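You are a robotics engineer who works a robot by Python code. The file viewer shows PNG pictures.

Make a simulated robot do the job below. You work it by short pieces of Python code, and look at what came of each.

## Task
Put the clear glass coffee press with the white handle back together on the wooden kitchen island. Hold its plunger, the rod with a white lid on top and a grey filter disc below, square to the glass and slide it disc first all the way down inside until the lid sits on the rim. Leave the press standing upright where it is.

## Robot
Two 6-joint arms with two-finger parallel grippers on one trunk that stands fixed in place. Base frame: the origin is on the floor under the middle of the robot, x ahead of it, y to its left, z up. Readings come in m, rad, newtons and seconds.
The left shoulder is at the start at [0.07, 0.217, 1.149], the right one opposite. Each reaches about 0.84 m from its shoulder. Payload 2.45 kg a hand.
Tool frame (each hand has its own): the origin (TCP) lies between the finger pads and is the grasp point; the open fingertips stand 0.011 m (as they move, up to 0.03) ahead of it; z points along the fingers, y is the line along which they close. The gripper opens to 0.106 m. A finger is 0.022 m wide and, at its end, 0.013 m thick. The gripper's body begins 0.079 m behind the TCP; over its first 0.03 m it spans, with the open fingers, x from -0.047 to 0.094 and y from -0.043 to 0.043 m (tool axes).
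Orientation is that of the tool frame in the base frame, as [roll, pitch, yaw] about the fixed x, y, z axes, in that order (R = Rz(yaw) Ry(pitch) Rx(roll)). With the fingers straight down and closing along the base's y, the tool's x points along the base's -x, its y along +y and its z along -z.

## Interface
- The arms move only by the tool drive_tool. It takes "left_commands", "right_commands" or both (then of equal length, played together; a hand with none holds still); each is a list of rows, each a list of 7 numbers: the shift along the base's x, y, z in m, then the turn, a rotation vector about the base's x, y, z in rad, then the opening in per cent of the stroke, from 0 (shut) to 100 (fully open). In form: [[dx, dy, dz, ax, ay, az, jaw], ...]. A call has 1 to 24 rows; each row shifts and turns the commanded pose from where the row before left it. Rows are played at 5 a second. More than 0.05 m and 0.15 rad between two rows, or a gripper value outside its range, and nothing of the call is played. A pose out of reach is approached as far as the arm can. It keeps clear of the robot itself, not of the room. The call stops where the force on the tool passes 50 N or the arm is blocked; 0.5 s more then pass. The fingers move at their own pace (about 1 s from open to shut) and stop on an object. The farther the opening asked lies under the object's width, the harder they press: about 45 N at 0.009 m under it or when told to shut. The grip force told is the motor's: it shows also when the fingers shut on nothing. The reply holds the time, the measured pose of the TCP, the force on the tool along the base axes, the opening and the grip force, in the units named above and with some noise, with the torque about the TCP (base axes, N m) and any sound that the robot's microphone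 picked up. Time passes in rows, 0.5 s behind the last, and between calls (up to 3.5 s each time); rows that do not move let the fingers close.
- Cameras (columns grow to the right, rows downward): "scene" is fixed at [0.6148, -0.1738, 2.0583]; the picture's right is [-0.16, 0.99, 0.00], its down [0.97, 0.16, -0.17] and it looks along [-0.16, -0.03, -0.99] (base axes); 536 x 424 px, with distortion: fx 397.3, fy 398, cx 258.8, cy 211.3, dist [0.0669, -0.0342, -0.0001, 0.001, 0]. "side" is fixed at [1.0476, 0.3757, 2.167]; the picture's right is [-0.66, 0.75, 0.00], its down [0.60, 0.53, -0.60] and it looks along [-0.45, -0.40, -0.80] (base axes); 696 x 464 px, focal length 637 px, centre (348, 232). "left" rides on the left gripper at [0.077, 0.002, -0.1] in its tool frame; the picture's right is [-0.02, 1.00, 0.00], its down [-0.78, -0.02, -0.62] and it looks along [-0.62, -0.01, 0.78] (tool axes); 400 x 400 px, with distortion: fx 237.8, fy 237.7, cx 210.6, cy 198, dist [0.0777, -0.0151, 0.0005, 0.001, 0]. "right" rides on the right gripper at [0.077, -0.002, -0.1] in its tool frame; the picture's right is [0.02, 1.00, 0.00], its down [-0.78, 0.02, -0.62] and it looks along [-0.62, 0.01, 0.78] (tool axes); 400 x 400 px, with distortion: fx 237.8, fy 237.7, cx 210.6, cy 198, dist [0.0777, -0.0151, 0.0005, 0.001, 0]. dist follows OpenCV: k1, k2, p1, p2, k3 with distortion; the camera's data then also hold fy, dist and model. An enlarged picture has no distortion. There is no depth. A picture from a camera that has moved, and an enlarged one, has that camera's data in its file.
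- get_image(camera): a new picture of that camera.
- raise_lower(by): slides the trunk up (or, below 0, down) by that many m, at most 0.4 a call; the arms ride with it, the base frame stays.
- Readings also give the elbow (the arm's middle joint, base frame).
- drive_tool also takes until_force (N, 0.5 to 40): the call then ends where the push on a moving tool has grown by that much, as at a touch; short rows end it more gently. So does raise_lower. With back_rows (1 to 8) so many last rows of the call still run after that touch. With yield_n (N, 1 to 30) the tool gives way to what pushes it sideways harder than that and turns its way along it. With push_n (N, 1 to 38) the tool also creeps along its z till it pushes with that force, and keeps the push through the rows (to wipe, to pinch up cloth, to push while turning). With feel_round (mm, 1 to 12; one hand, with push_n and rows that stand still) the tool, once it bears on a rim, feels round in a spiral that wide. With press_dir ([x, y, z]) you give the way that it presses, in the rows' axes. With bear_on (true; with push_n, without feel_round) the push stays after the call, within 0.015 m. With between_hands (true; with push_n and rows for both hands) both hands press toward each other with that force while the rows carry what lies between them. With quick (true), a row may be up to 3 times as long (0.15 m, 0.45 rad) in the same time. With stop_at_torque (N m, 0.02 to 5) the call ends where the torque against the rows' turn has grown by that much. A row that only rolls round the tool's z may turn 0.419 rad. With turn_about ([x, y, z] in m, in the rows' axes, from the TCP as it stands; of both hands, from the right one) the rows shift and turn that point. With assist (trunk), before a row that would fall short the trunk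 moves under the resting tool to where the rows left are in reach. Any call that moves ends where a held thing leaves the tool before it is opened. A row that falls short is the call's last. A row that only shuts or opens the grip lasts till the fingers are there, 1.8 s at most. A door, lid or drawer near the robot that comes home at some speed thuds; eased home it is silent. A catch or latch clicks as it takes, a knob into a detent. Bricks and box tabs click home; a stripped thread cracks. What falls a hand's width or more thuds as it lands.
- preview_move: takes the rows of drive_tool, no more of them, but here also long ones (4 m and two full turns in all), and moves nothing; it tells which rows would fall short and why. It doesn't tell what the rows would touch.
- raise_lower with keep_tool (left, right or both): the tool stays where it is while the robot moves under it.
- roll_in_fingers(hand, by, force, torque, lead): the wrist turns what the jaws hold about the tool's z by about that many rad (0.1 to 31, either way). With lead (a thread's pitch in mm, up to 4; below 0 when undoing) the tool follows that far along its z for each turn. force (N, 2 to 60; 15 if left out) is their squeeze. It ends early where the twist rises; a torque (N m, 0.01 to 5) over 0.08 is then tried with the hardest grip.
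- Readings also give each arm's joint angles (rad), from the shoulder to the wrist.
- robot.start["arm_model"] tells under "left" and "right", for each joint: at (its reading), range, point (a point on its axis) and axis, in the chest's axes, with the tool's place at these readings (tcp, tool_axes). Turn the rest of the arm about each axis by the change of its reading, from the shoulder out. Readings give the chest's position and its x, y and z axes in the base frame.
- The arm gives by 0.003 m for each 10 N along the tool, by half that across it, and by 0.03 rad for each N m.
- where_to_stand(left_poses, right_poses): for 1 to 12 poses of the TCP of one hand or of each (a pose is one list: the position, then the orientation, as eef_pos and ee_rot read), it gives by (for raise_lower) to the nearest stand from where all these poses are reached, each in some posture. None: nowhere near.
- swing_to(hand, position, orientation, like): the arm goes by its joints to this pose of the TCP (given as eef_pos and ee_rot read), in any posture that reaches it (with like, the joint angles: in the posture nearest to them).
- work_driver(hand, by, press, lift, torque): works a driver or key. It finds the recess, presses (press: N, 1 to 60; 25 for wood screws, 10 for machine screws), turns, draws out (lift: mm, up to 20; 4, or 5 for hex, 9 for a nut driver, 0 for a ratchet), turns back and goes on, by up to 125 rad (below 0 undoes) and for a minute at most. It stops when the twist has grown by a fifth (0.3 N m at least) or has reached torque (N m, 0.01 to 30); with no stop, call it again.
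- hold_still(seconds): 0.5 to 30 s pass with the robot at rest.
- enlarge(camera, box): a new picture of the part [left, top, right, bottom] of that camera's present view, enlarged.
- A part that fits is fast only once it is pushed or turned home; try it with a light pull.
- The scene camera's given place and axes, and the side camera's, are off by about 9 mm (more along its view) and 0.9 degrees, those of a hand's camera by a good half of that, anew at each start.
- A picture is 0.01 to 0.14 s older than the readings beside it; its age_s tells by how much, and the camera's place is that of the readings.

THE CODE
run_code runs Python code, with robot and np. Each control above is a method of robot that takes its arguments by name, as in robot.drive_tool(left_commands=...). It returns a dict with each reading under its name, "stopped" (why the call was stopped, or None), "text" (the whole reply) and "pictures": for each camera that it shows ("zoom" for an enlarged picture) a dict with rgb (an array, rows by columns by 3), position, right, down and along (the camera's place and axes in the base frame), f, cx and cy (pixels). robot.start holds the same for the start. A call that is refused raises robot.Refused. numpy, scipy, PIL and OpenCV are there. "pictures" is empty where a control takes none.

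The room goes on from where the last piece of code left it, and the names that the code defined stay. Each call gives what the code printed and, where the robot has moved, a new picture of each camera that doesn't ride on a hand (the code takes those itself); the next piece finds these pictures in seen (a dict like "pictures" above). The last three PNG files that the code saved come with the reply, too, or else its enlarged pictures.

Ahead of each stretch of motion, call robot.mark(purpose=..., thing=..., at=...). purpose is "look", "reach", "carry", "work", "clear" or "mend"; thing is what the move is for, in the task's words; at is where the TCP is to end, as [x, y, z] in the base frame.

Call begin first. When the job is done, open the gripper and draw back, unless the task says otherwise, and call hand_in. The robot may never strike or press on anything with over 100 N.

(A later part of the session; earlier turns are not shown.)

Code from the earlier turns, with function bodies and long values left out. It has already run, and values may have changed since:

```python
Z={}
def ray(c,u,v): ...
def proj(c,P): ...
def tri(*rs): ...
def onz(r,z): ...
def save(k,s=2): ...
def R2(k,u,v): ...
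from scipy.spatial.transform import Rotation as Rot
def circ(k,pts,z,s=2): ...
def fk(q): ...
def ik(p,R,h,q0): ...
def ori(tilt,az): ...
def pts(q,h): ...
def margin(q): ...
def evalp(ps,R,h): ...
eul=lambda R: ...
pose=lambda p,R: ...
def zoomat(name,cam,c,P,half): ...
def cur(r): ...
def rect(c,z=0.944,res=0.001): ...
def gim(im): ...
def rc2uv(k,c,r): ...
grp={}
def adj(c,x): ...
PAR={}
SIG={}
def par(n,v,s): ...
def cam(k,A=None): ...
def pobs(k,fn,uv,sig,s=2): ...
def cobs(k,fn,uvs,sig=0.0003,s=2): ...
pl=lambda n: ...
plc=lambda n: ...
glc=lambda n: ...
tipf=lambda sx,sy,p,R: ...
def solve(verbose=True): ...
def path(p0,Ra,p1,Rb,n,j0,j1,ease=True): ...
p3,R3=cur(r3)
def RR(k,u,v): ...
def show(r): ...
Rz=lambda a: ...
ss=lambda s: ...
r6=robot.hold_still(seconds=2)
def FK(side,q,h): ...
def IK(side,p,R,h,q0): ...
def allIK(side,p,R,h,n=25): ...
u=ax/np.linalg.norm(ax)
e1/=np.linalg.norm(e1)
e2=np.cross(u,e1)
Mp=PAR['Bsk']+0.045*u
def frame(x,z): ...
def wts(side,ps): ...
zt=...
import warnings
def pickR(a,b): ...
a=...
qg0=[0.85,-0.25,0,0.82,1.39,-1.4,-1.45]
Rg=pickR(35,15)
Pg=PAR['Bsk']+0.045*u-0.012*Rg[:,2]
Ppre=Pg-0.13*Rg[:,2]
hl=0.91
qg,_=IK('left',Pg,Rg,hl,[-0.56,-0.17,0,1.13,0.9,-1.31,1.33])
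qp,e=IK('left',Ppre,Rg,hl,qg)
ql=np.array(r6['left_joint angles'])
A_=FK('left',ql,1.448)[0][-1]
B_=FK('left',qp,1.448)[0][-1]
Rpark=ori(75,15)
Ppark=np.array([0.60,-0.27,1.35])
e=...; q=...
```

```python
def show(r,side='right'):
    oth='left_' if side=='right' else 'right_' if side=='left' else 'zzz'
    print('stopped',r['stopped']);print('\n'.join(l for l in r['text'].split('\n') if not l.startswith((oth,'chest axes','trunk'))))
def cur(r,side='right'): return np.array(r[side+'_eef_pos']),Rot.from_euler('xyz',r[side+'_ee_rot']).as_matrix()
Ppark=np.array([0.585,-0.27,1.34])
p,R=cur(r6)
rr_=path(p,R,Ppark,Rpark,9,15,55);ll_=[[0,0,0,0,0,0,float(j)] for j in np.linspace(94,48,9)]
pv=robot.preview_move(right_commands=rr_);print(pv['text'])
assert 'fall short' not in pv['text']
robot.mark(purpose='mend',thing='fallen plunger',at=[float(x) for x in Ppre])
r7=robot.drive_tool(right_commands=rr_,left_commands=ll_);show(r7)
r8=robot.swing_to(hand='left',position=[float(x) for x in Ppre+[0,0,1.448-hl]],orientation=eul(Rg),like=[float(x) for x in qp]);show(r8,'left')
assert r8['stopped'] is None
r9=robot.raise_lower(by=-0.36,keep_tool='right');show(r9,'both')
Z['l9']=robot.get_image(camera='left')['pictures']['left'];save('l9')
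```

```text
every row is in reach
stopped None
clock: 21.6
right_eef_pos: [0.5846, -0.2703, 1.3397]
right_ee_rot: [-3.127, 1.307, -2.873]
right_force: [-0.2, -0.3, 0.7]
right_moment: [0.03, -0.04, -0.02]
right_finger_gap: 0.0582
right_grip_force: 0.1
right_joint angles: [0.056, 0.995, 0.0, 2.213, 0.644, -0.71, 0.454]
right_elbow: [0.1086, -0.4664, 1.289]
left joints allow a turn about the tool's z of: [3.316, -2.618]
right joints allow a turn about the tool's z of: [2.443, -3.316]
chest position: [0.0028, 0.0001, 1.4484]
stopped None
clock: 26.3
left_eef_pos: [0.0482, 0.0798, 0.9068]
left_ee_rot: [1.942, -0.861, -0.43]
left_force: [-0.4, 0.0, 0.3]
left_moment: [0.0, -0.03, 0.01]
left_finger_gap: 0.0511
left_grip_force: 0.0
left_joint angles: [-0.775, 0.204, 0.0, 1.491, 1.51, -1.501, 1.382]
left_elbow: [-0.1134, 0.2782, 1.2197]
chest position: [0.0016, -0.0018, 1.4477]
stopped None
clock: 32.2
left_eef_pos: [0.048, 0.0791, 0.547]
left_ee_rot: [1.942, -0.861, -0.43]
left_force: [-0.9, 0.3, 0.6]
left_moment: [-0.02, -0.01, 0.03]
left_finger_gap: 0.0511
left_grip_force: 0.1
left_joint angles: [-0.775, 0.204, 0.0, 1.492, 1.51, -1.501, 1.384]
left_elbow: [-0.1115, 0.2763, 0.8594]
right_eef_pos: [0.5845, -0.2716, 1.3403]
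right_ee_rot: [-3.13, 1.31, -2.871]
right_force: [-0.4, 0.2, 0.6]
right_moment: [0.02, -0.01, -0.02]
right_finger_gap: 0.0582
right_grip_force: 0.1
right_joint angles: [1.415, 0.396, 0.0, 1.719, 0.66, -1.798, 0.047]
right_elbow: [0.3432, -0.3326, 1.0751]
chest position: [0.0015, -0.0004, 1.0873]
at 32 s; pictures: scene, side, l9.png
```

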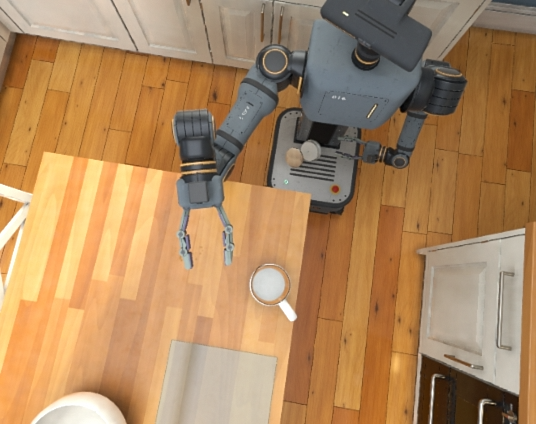

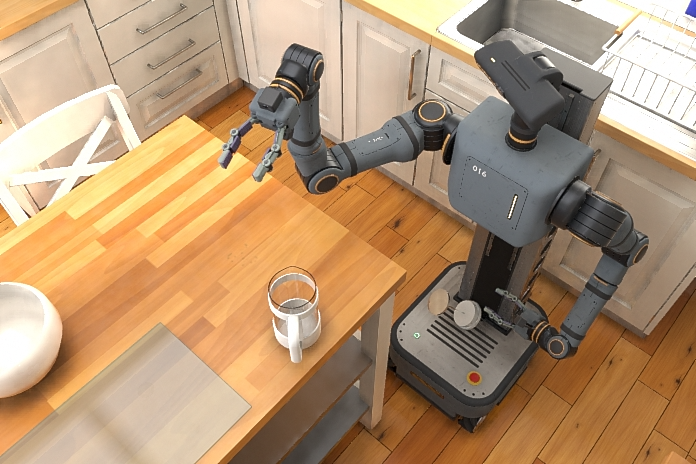

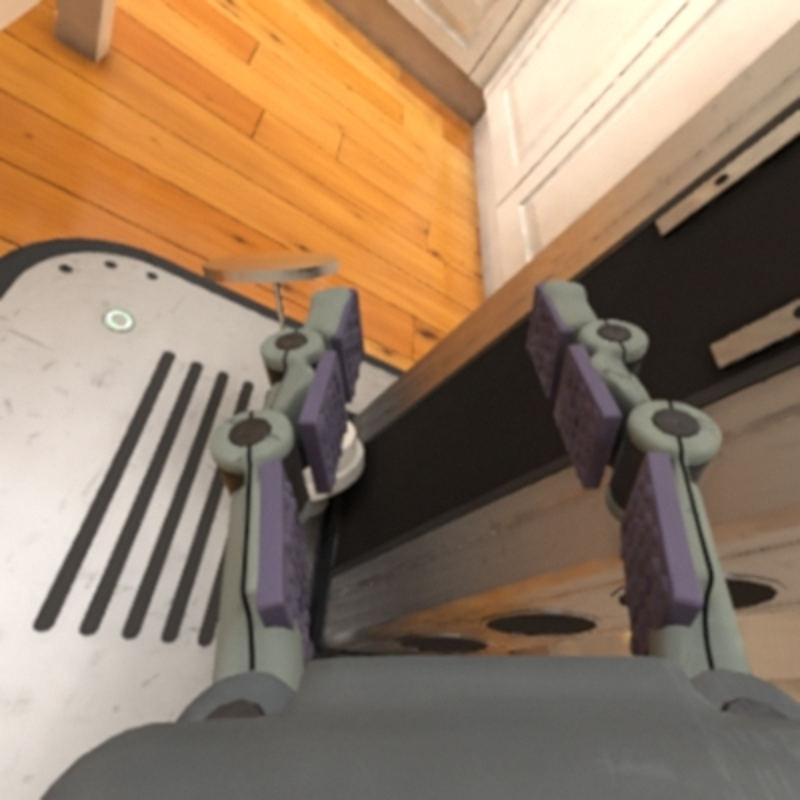

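```python
Z['s9']=robot.enlarge(camera='scene',box=[280,115,385,185])['pictures']['zoom']
Z['d9']=robot.enlarge(camera='side',box=[420,270,555,355])['pictures']['zoom']
r10=robot.raise_lower(by=-0.177,keep_tool='right');show(r10,'both')
Z['l10']=robot.get_image(camera='left')['pictures']['left'];save('l10')
Z['s10']=robot.enlarge(camera='scene',box=[280,122,375,190])['pictures']['zoom']
Z['d10']=robot.enlarge(camera='side',box=[420,280,550,366])['pictures']['zoom']
save('s10');save('d10')
p,R=cur(r10,'left');print(robot.preview_move(left_commands=path(p,R,Pg+0.01*Rg[:,2],Rg,10,48,40))['text'])
```

```text
stopped None
clock: 35.4
left_eef_pos: [0.0479, 0.0804, 0.3703]
left_ee_rot: [1.939, -0.859, -0.431]
left_force: [-0.6, -0.2, -0.5]
left_moment: [-0.02, 0.02, -0.01]
left_finger_gap: 0.0511
left_grip_force: 0.1
left_joint angles: [-0.773, 0.204, 0.0, 1.489, 1.51, -1.503, 1.382]
left_elbow: [-0.113, 0.2762, 0.6815]
right_eef_pos: [0.5841, -0.2713, 1.3402]
right_ee_rot: [-3.128, 1.31, -2.872]
right_force: [-0.2, -0.2, -0.6]
right_moment: [0.01, -0.01, 0.01]
right_finger_gap: 0.0582
right_grip_force: 0.2
right_joint angles: [2.1, 0.208, 0.0, 0.892, 0.394, -1.728, -0.168]
right_elbow: [0.3029, -0.2787, 1.0841]
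chest position: [0.0016, 0.0008, 0.912]
every row is in reach
at 35 s; pictures: scene, side, l10.png, s10.png, d10.png
```

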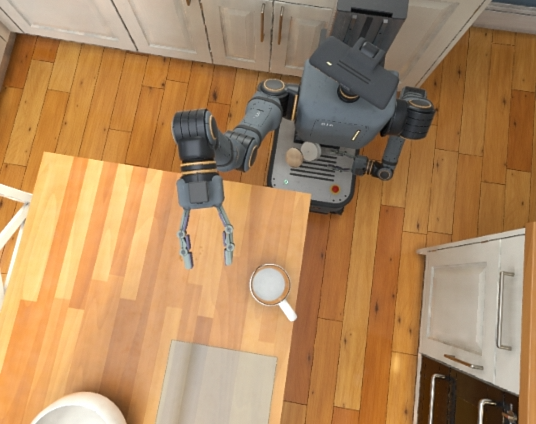

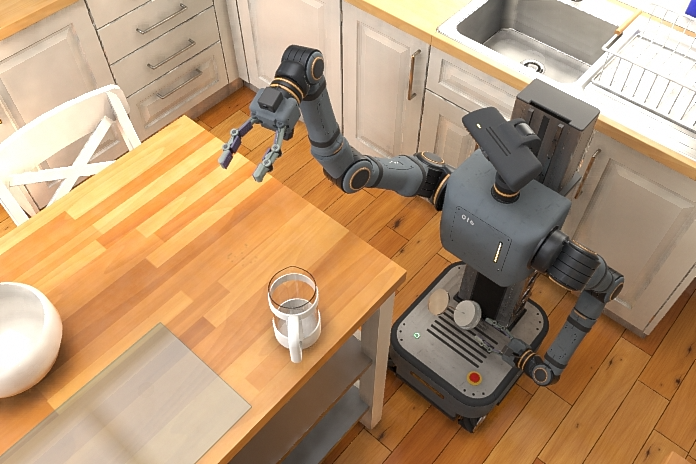

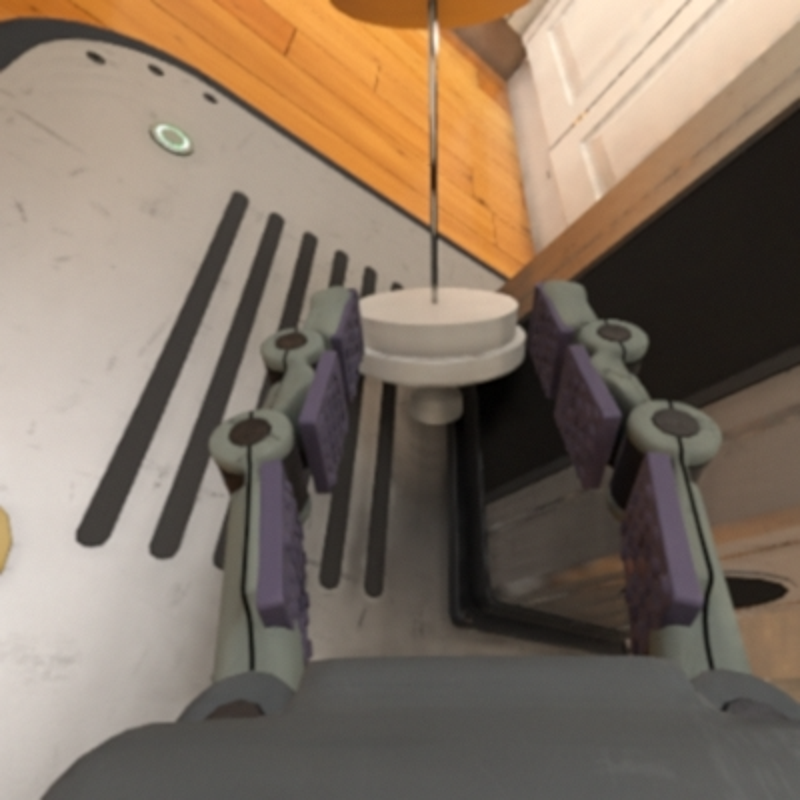

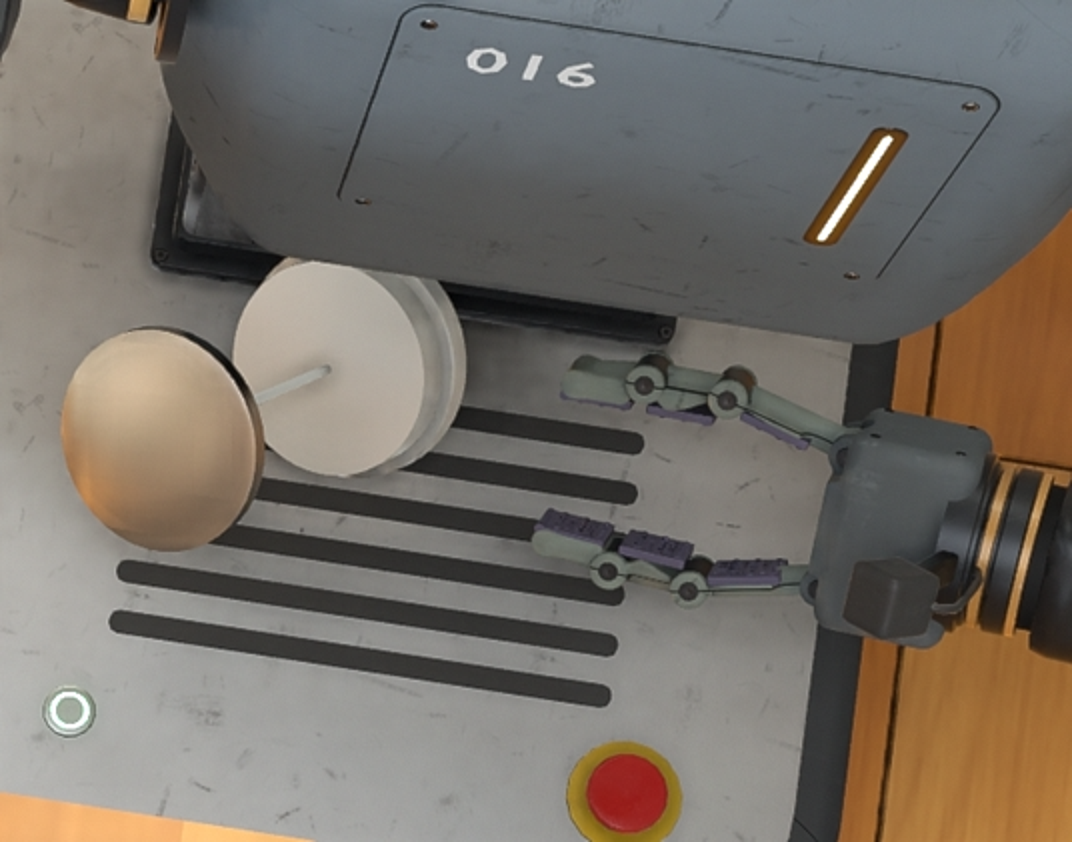

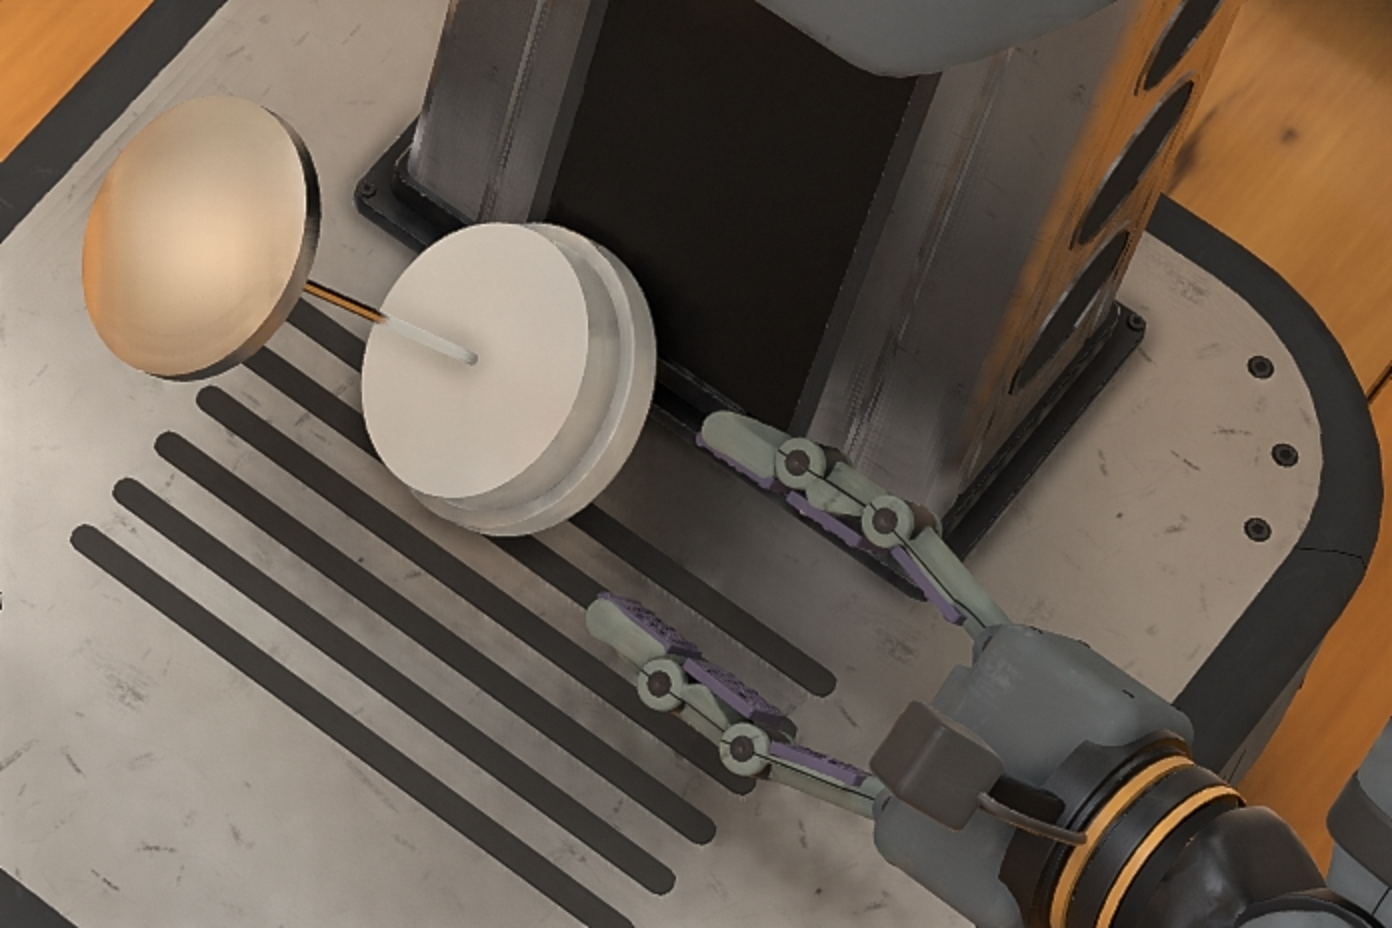

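```python
par('l',np.zeros(6),SIG['h'])
def cam(k,A=None):
    A=A or PAR;g=grp[k]
    return adj(Z[k],A[g]) if g in ('s','d') else adj(Z[k],A[g[0]]+A[g])
for k in ('l9','l10'):par(k,np.zeros(6),SIG['h2']);grp[k]=k
grp.update(s10='s',d10='d')
par('pinD',[0.013,0.040,-0.003],0.01);par('pinM',[0.013,0.043,-0.033],0.01)
p10,R10=cur(r10,'left')
pinf=lambda n,sx,sy,p,R:(lambda A:p+R@(A[n]*[sx,sy,1]))
for n,sy,a,b,c in [('pinD',1,(613,332),(644,384),(798,462)),('pinM',1,(676,423),(728,400),(885,521)),('pinD',-1,(291,342),(608,571),(660,684)),('pinM',-1,(249,432),(688,591),(742,749))]:
    for k,uv in zip(('l10','s10','d10'),(a,b,c)):pobs(k,pinf(n,1,sy,p10,R10),uv,0.0005 if k=='l10' else 0.001)
for n,sy,a,b,c in [('pinD',1,(589,387),(499,541),(532,499)),('pinM',1,(644,492),(555,468),(625,423)),('pinD',-1,(269,384),(317,263),(571,231)),('pinM',-1,(222,489),(365,181),(664,147))]:
    pobs('h3',pinf(n,1,sy,p3,R3),a,0.0007);pobs('s3',pinf(n,-1,sy,p3,R3),b,0.001);pobs('d3',pinf(n,-1,sy,p3,R3),c,0.001)
pobs('h3p',pl('lidtop'),(400,535),0.0005);cobs('h3p',plc('skirt'),[(404,132),(200,174),(600,171)]);cobs('h3p',plc('lidb'),[(404,251),(200,279),(600,281)])
for k,n,uv in [('l10','led',(171,138)),('l10','b1',(210,97)),('l10','b2',(155,70)),('l10','sk',(434.5,301)),('l9','led',(118,319)),('l9','b1',(151,275)),('l9','b2',(110,264))]:
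    pobs(k,lambda A,n=n:A['B'+n],uv,0.001)
solve()
def rodplane(k,a,b):
    o,d1=RR(k,*a);_,d2=RR(k,*b);n=np.cross(d1,d2);return o,n/np.linalg.norm(n)
o,n=rodplane('l10',(434.5,300),(432.5,5));print('off plane',(PAR['Bsk']-o)@n,(PAR['Bdb']-o)@n)
for nme in ('Bsk','Bdb'):print(nme,Rg.T@(PAR[nme]-Pg))
```

```text
cost 46.5870260266765 409
  big prior h [-0.7 -2.5  0.3  0.1  1.   1. ]
  big prior l [-2.6  1.7  0.3  0.1 -0.4  0.9]
  big pt sT [484.452   81.7204] [-0.1 -2.6]
s [ 0.0012  0.0088 -0.0077  0.0087  0.0012  0.0009] +- [0.0015 0.0014 0.0013 0.001  0.001  0.0015]
d [ 0.0028  0.0032  0.0041 -0.0046 -0.0004  0.0049] +- [0.0021 0.0018 0.0015 0.0011 0.0013 0.0012]
h [-0.002  -0.0074  0.0016  0.0005  0.0054  0.0053] +- [0.0008 0.001  0.001  0.0021 0.0022 0.0019]
h0 [-0.0002 -0.0003  0.0002 -0.0004  0.0001  0.0003] +- [0.0008 0.0008 0.0008 0.0016 0.0016 0.0017]
h1 [ 0.0003  0.0001 -0.0001  0.0005  0.0006  0.0003] +- [0.0009 0.0008 0.0008 0.0016 0.0016 0.0016]
h2 [-0.0002 -0.0002  0.0007 -0.0002 -0.0002 -0.    ] +- [0.0007 0.0007 0.0008 0.0019 0.0019 0.0019]
zt [0.9295] +- [0.001]
P [ 0.57   -0.5911] +- [0.0006 0.0007]
G [ 0.6253 -0.142 ] +- [0.0005 0.0008]
disc [0.0077 0.0437] +- [0.0004 0.0001]
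lidtop [0.1692] +- [0.0006]
ktop [0.1991] +- [0.0008]
skirt [0.1343 0.0434] +- [0.001  0.0009]
lidb [0.1526 0.0502] +- [0.001  0.0009]
rim [0.1732 0.0461] +- [0.0006 0.0001]
floor [0.0109 0.0447] +- [0.0038 0.0002]
band1 [0.04 0.05] +- [1. 1.]
band2 [0.1481 0.0497] +- [0.0006 0.0001]
tip [0.0112 0.0538 0.01  ] +- [0.0004 0.0004 0.0013]
h3 [-0.0001 -0.0001 -0.0008  0.0002  0.0002  0.0001] +- [0.0007 0.0007 0.0008 0.002  0.002  0.0019]
Bled [ 0.146  -0.1157  0.2477] +- [0.0008 0.0012 0.0017]
Bscr1 [-0.053  -0.107   0.2551] +- [0.0017 0.0015 0.0034]
Bscr2 [-0.0532  0.1066  0.2542] +- [0.0017 0.0015 0.0033]
Bb1 [ 0.1407 -0.1745  0.2464] +- [0.0008 0.0013 0.0018]
Bb2 [ 0.1692 -0.167   0.2461] +- [0.0008 0.0012 0.0017]
Bsk [ 0.0025 -0.0344  0.3018] +- [0.001  0.0014 0.0017]
Bdb [ 0.073  -0.1015  0.3913] +- [0.0014 0.0013 0.0031]
l [-0.0077  0.0052  0.0015  0.0006 -0.002   0.0046] +- [0.0011 0.0013 0.0015 0.0043 0.0034 0.0037]
l9 [-0.0001  0.0002 -0.     -0.0003 -0.0002 -0.0003] +- [0.0009 0.0009 0.001  0.0018 0.0018 0.0019]
l10 [-0.0004  0.0002  0.0001  0.0004 -0.0001  0.0009] +- [0.0009 0.0009 0.001  0.0019 0.0018 0.002 ]
pinD [ 0.0118  0.0384 -0.003 ] +- [0.0005 0.0003 0.0013]
pinM [ 0.0118  0.0393 -0.0351] +- [0.0006 0.0003 0.0013]
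off plane -0.0005281536199389014 -0.0006036289141713295
Bsk [-0.0468 -0.0006  0.0006]
Bdb [ 0.081  -0.0005  0.0342]
at 35 s; pictures: none, as the robot has not moved
```

```python
Pg2=Pg-0.002*Rg[:,2]-0.003*Rg[:,0]
robot.mark(purpose='mend',thing='fallen plunger',at=[float(x) for x in Pg2])
r11=robot.drive_tool(left_commands=path(p10,R10,Pg2,Rg,13,48,24));show(r11,'left');print(Pg2)
Z['l11']=robot.get_image(camera='left')['pictures']['left'];save('l11')
Z['s11']=robot.enlarge(camera='scene',box=[280,122,375,190])['pictures']['zoom']
Z['d11']=robot.enlarge(camera='side',box=[420,280,550,366])['pictures']['zoom']
save('s11');save('d11')
```

```text
stopped None
clock: 38.4
left_eef_pos: [0.0288, -0.0459, 0.3367]
left_ee_rot: [1.944, -0.87, -0.431]
left_force: [-0.1, 0.3, 0.5]
left_moment: [0.0, 0.03, 0.0]
left_finger_gap: 0.0255
left_grip_force: 0.1
left_joint angles: [-0.712, -0.131, 0.0, 1.312, 1.194, -1.422, 1.274]
left_elbow: [-0.0995, 0.1812, 0.6693]
left joints allow a turn about the tool's z of: [1.92, -1.745]
chest position: [0.0016, 0.0003, 0.912]
[ 0.0282 -0.0439  0.3362]
at 38 s; pictures: scene, side, l11.png, s11.png, d11.png
```

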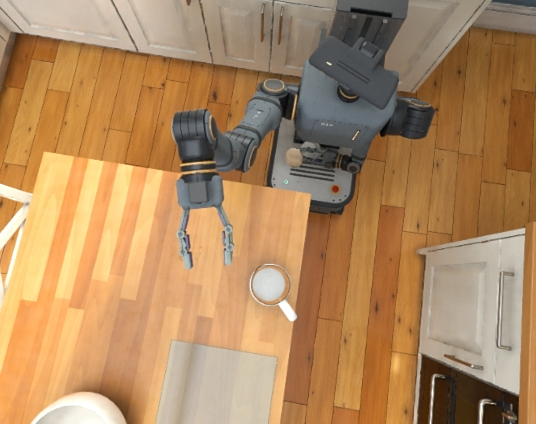

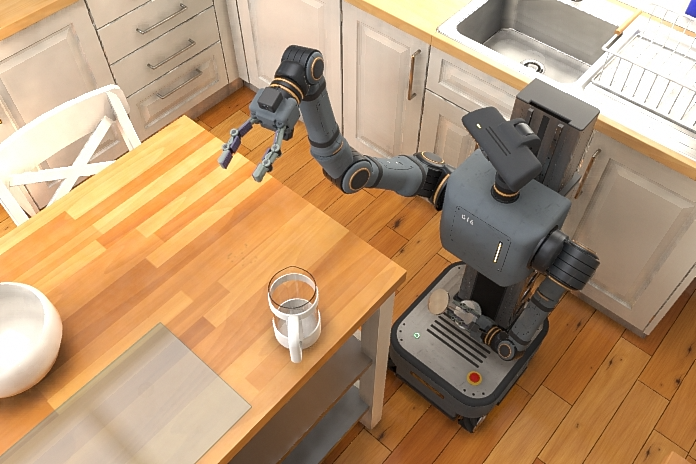

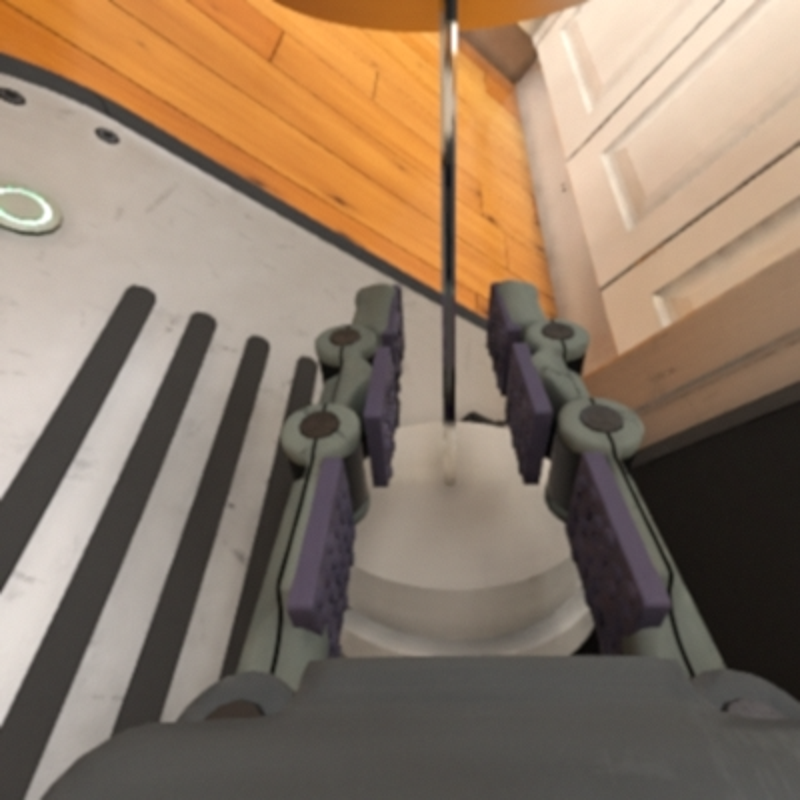

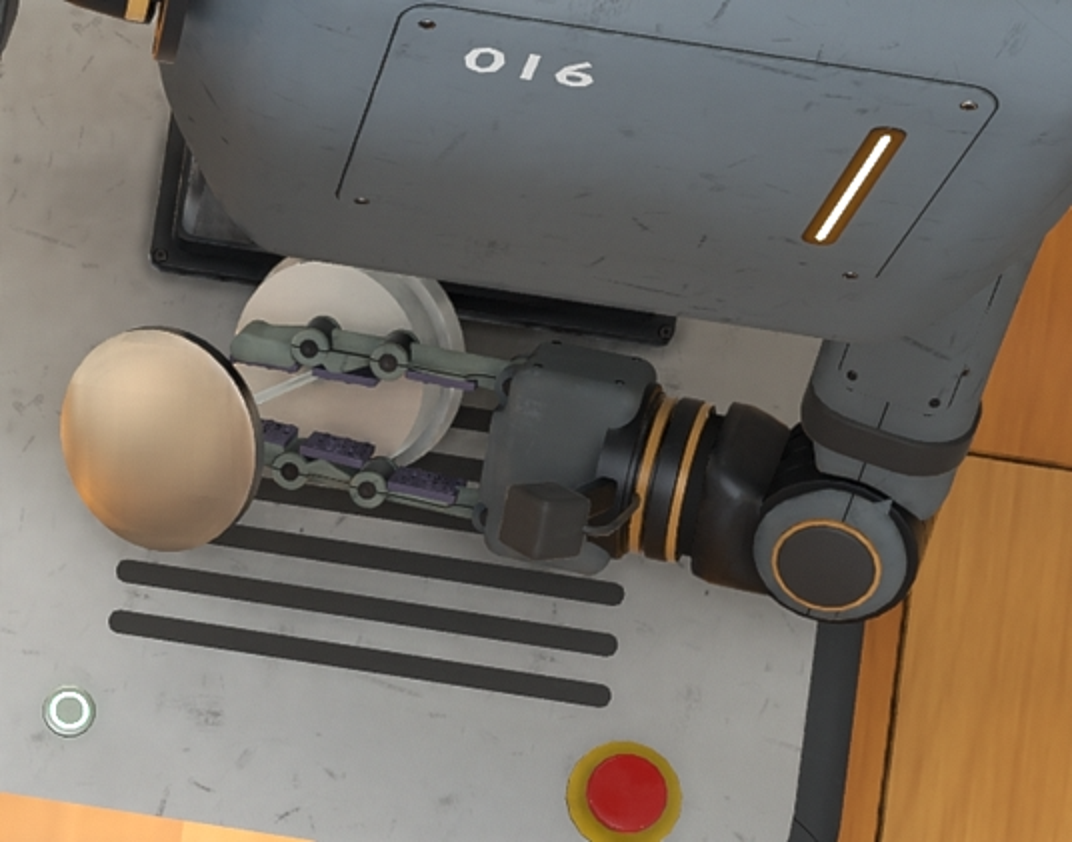

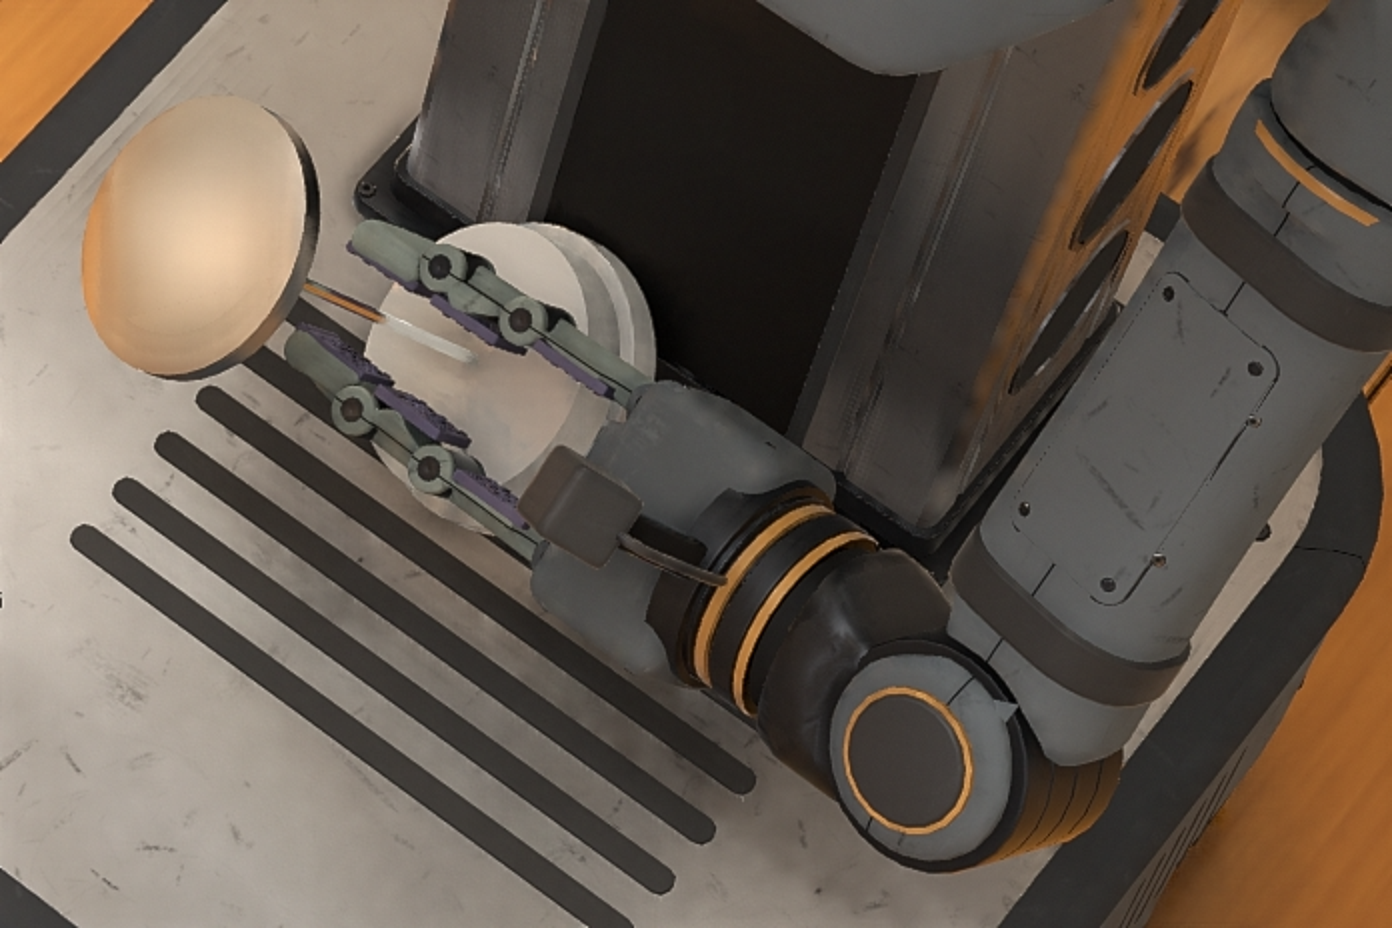

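```python
r12=robot.drive_tool(left_commands=[[0,0,0,0,0,0,j] for j in (19,14,9,0,0)]);show(r12,'left')
Z['l12']=robot.get_image(camera='left')['pictures']['left'];save('l12')
P1=Pg2+[0.015,0.015,0.025]
robot.mark(purpose='mend',thing='fallen plunger',at=[float(x) for x in P1])
r13=robot.drive_tool(left_commands=path(Pg2,Rg,P1,Rg,8,0,0)+[[0]*7]*4);show(r13,'left')
Z['l13']=robot.get_image(camera='left')['pictures']['left'];save('l13')
Z['d13']=robot.enlarge(camera='side',box=[420,280,550,366])['pictures']['zoom'];save('d13')
```

```text
stopped None
clock: 40.8
left_eef_pos: [0.0288, -0.0458, 0.3364]
left_ee_rot: [1.946, -0.868, -0.431]
left_force: [0.1, -1.1, 2.1]
left_mean force: [0.13, 0.14, 0.02]
left_moment: [-0.05, -0.07, 0.01]
left_finger_gap: 0.0047
left_grip_force: 43.2
left_joint angles: [-0.712, -0.129, 0.0, 1.311, 1.194, -1.421, 1.274]
left_elbow: [-0.0995, 0.1812, 0.6693]
left joints allow a turn about the tool's z of: [1.92, -1.745]
chest position: [0.0017, 0.0004, 0.9121]
stopped None
clock: 43.3
left_eef_pos: [0.0433, -0.0301, 0.3603]
left_ee_rot: [1.937, -0.869, -0.429]
left_force: [-0.8, 0.3, -1.9]
left_mean force: [-0.06, -0.34, -1.2]
left_moment: [-0.01, -0.03, 0.01]
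left_finger_gap: 0.0047
left_grip_force: 43.3
left_joint angles: [-0.757, -0.105, 0.0, 1.452, 1.208, -1.47, 1.36]
left_elbow: [-0.1158, 0.1854, 0.6786]
left joints allow a turn about the tool's z of: [4.363, -1.571]
chest position: [0.0017, 0.0004, 0.912]
at 43 s; pictures: scene, side, l12.png, l13.png, d13.png
```

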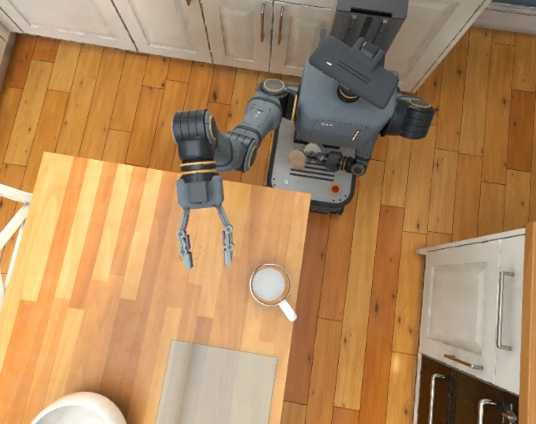

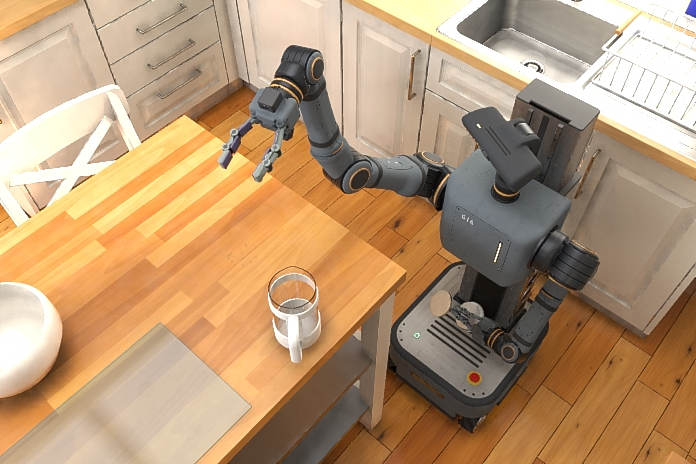

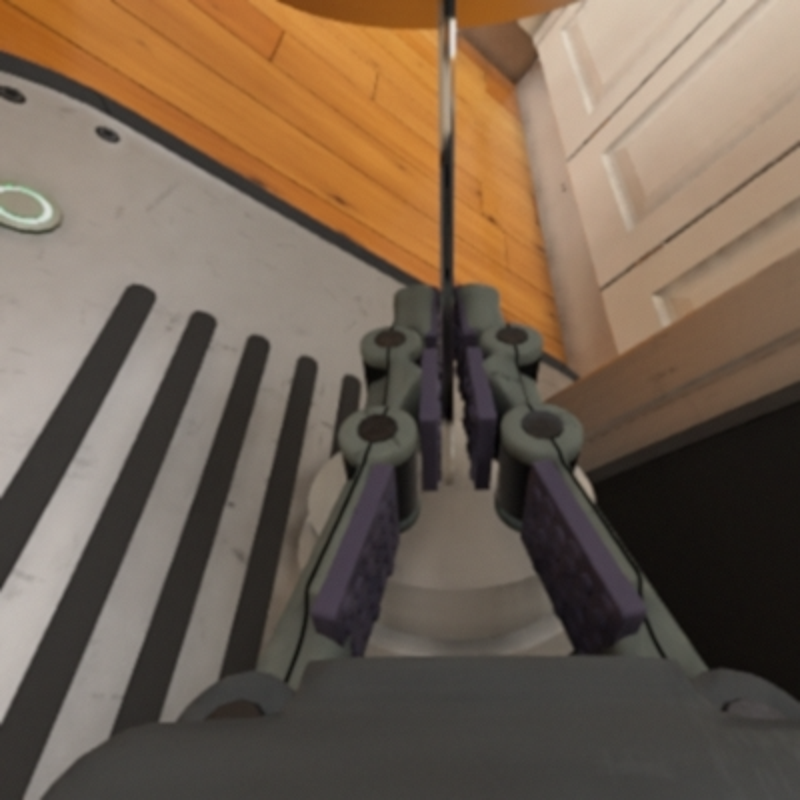

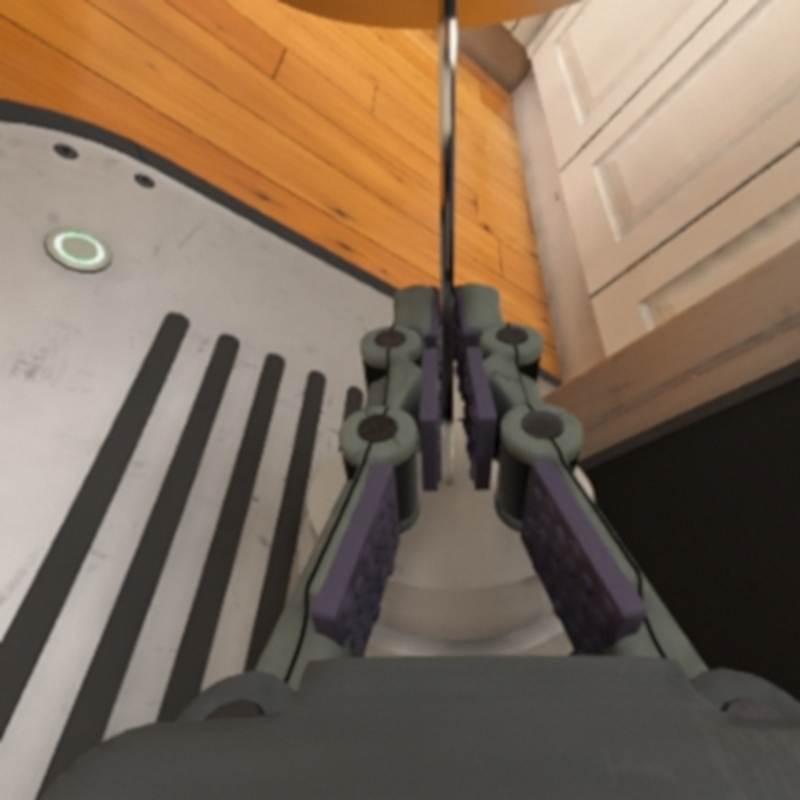

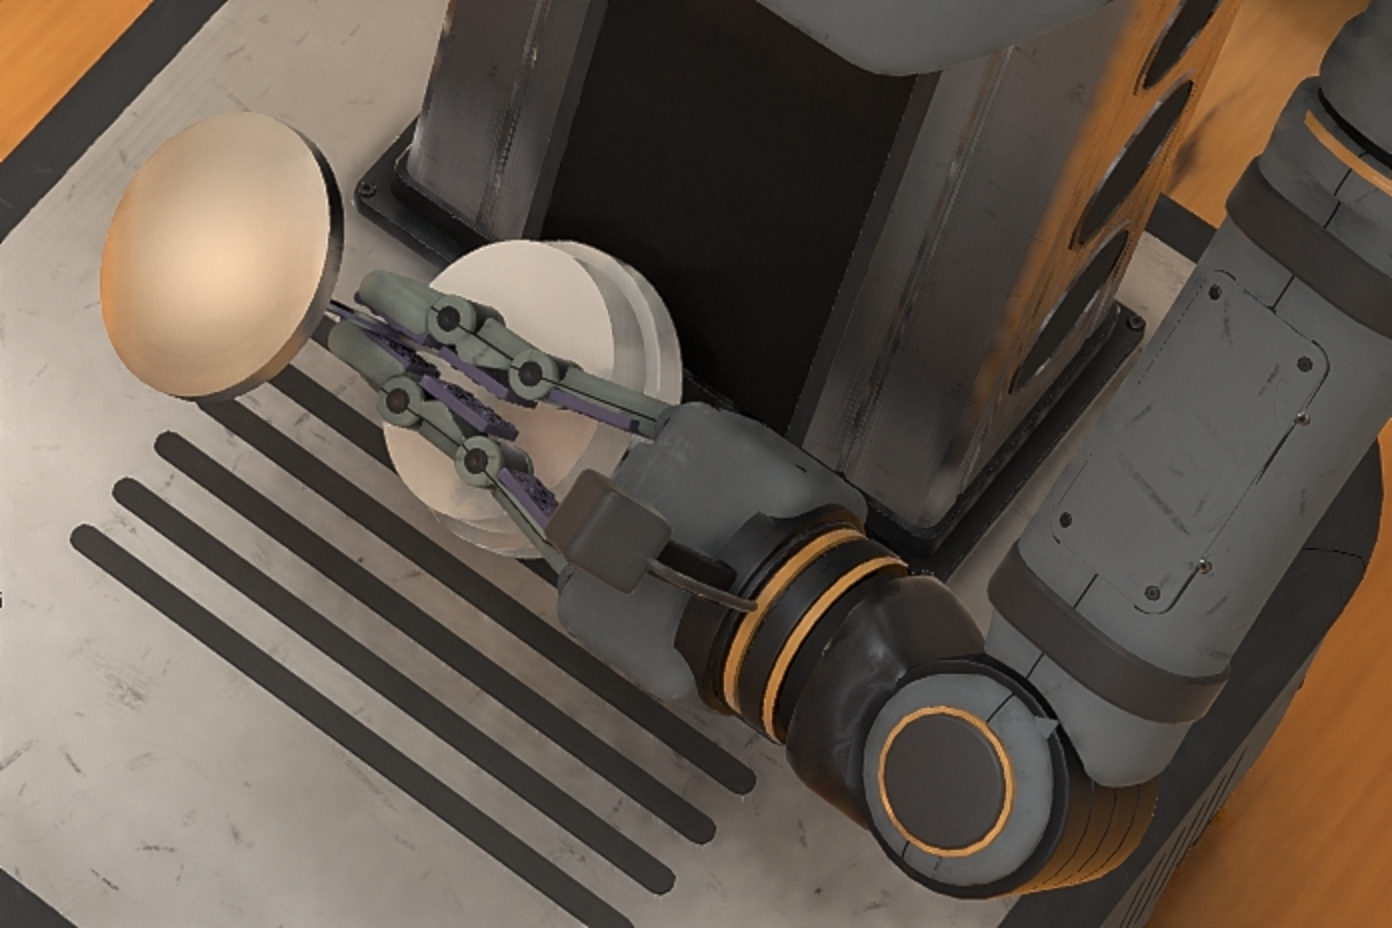

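```python
p11,R11=cur(r11,'left')
sk_t=R11.T@(PAR['Bsk']-p11);db_t=R11.T@(PAR['Bdb']-p11);u_t=(db_t-sk_t)/np.linalg.norm(db_t-sk_t);print(sk_t,db_t,u_t)
bet=np.degrees(np.arctan2(u_t[2],u_t[0]));print(bet)
Rup=ori(90-bet,-85)
rel=Rg.T@Rup;tw=np.arctan2(rel[1,0]-rel[0,1],rel[0,0]+rel[1,1])%(2*np.pi);print('twist',tw)
sw=Rot.from_matrix(Rup@(Rg@Rot.from_euler('z',tw).as_matrix()).T).as_rotvec()
P2=np.array([0.23,0.04,0.52])
def trap(n,r=5):
    v=np.minimum(1,np.minimum(np.arange(1,n+1),np.arange(n,0,-1))/r);return np.r_[0,np.cumsum(v)]/v.sum()
sA=np.r_[trap(22,4)*0.5,0.5+trap(22,4)[1:]*0.5]
PS=[P1+(P2-P1)*(1-(1-s)**1.6) for s in sA];RS=[Rot.from_rotvec(sw*s).as_matrix()@Rg@Rot.from_euler('z',tw*s).as_matrix() for s in sA]
def torows(PS,RS,j): return [[*map(float,PS[i+1]-PS[i]),*map(float,Rot.from_matrix(RS[i+1]@RS[i].T).as_rotvec()),j] for i in range(len(PS)-1)]
rowsA=torows(PS,RS,0)
q=r13['left_joint angles']
for i in range(0,45,4):
    q,e=IK('left',PS[i],RS[i],0.912,q);print(i,q.round(2),round(e,4),'disc',PS[i]+RS[i]@db_t,'knob',PS[i]+RS[i]@(sk_t-0.066*u_t))
print(max(np.linalg.norm(r[3:6]) for r in rowsA))
pv=robot.preview_move(left_commands=torows(PS[::2],RS[::2],0));print(pv['text'])
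if 'fall short' not in pv['text']:
    robot.mark(purpose='mend',thing='fallen plunger',at=[float(x) for x in P2])
    r14=robot.drive_tool(left_commands=rowsA[:22]);show(r14,'left')
    if r14['stopped'] is None:
        r14=robot.drive_tool(left_commands=rowsA[22:]);show(r14,'left')
    Z['l14']=robot.get_image(camera='left')['pictures']['left'];save('l14')
```

```text
[-0.0452 -0.0003  0.0007] [ 0.0826 -0.0007  0.0347] [ 0.9665 -0.003   0.2567]
14.87529293288976
twist 3.7564705334194652
0 [-0.76 -0.1   0.    1.46  1.21 -1.47  1.37] 0.0 disc [ 0.0876 -0.0846  0.4155] knob [-0.0187  0.0163  0.2821]
4 [-0.77 -0.09  0.    1.55  1.22 -1.49  1.19] 0.0 disc [ 0.0899 -0.0772  0.4423] knob [0.0234 0.023  0.2848]
8 [-0.78 -0.06  0.    1.67  1.26 -1.5   0.9 ] 0.0 disc [ 0.0883 -0.0644  0.4742] knob [0.0939 0.0308 0.3005]
12 [-0.78 -0.03  0.    1.77  1.29 -1.51  0.61] 0.0 disc [ 0.0844 -0.0507  0.4916] knob [0.1623 0.0358 0.3312]
16 [-0.77  0.01  0.    1.85  1.33 -1.5   0.3 ] 0.0 disc [ 0.083  -0.0367  0.4952] knob [0.2221 0.0383 0.3755]
20 [-0.75  0.04  0.    1.91  1.37 -1.49  0.  ] 0.0 disc [ 0.0876 -0.0235  0.4884] knob [0.2651 0.0389 0.4261]
24 [-0.75  0.06  0.    1.93  1.38 -1.48 -0.12] 0.0 disc [ 0.0916 -0.0184  0.4836] knob [0.278  0.0388 0.4477]
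28 [-0.73  0.1   0.    1.97  1.42 -1.46 -0.42] 0.0 disc [ 0.1078 -0.006   0.4688] knob [0.2982 0.0376 0.5022]
32 [-0.72  0.13  0.    2.01  1.45 -1.43 -0.76] 0.0 disc [0.1345 0.0061 0.4521] knob [0.3008 0.0355 0.5559]
36 [-0.7   0.17  0.    2.04  1.48 -1.39 -1.12] 0.0 disc [0.1691 0.0166 0.4387] knob [0.2853 0.0327 0.5985]
40 [-0.7   0.19  0.    2.07  1.49 -1.36 -1.49] 0.0 disc [0.2074 0.0245 0.4319] knob [0.2553 0.0298 0.6241]
44 [-0.71  0.2   0.    2.07  1.5  -1.34 -1.73] 0.0 disc [0.2304 0.0277 0.4312] knob [0.231  0.0277 0.6295]
0.09903296558156491
every row is in reach
stopped None
clock: 48.3
left_eef_pos: [0.168, 0.0163, 0.4658]
left_ee_rot: [-1.834, -0.322, -3.085]
left_force: [-0.3, 0.1, -1.7]
left_moment: [0.02, 0.06, 0.03]
left_finger_gap: 0.0047
left_grip_force: 42.9
left_joint angles: [-0.749, 0.045, 0.0, 1.913, 1.374, -1.484, -0.066]
left_elbow: [-0.1099, 0.2287, 0.6764]
left joints allow a turn about the tool's z of: [2.793, -2.967]
chest position: [0.002, 0.0006, 0.912]
stopped None
clock: 53.1
left_eef_pos: [0.2315, 0.0381, 0.5195]
left_ee_rot: [3.127, 1.306, 1.647]
left_force: [0.6, -0.2, -0.9]
left_moment: [0.02, -0.01, -0.02]
left_finger_gap: 0.0047
left_grip_force: 43.4
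left_joint angles: [-0.709, 0.187, 0.0, 2.08, 1.489, -1.344, -1.733]
left_elbow: [-0.0986, 0.274, 0.6722]
left joints allow a turn about the tool's z of: [1.222, -4.712]
chest position: [0.002, 0.0007, 0.912]
at 53 s; pictures: scene, side, l14.png
```

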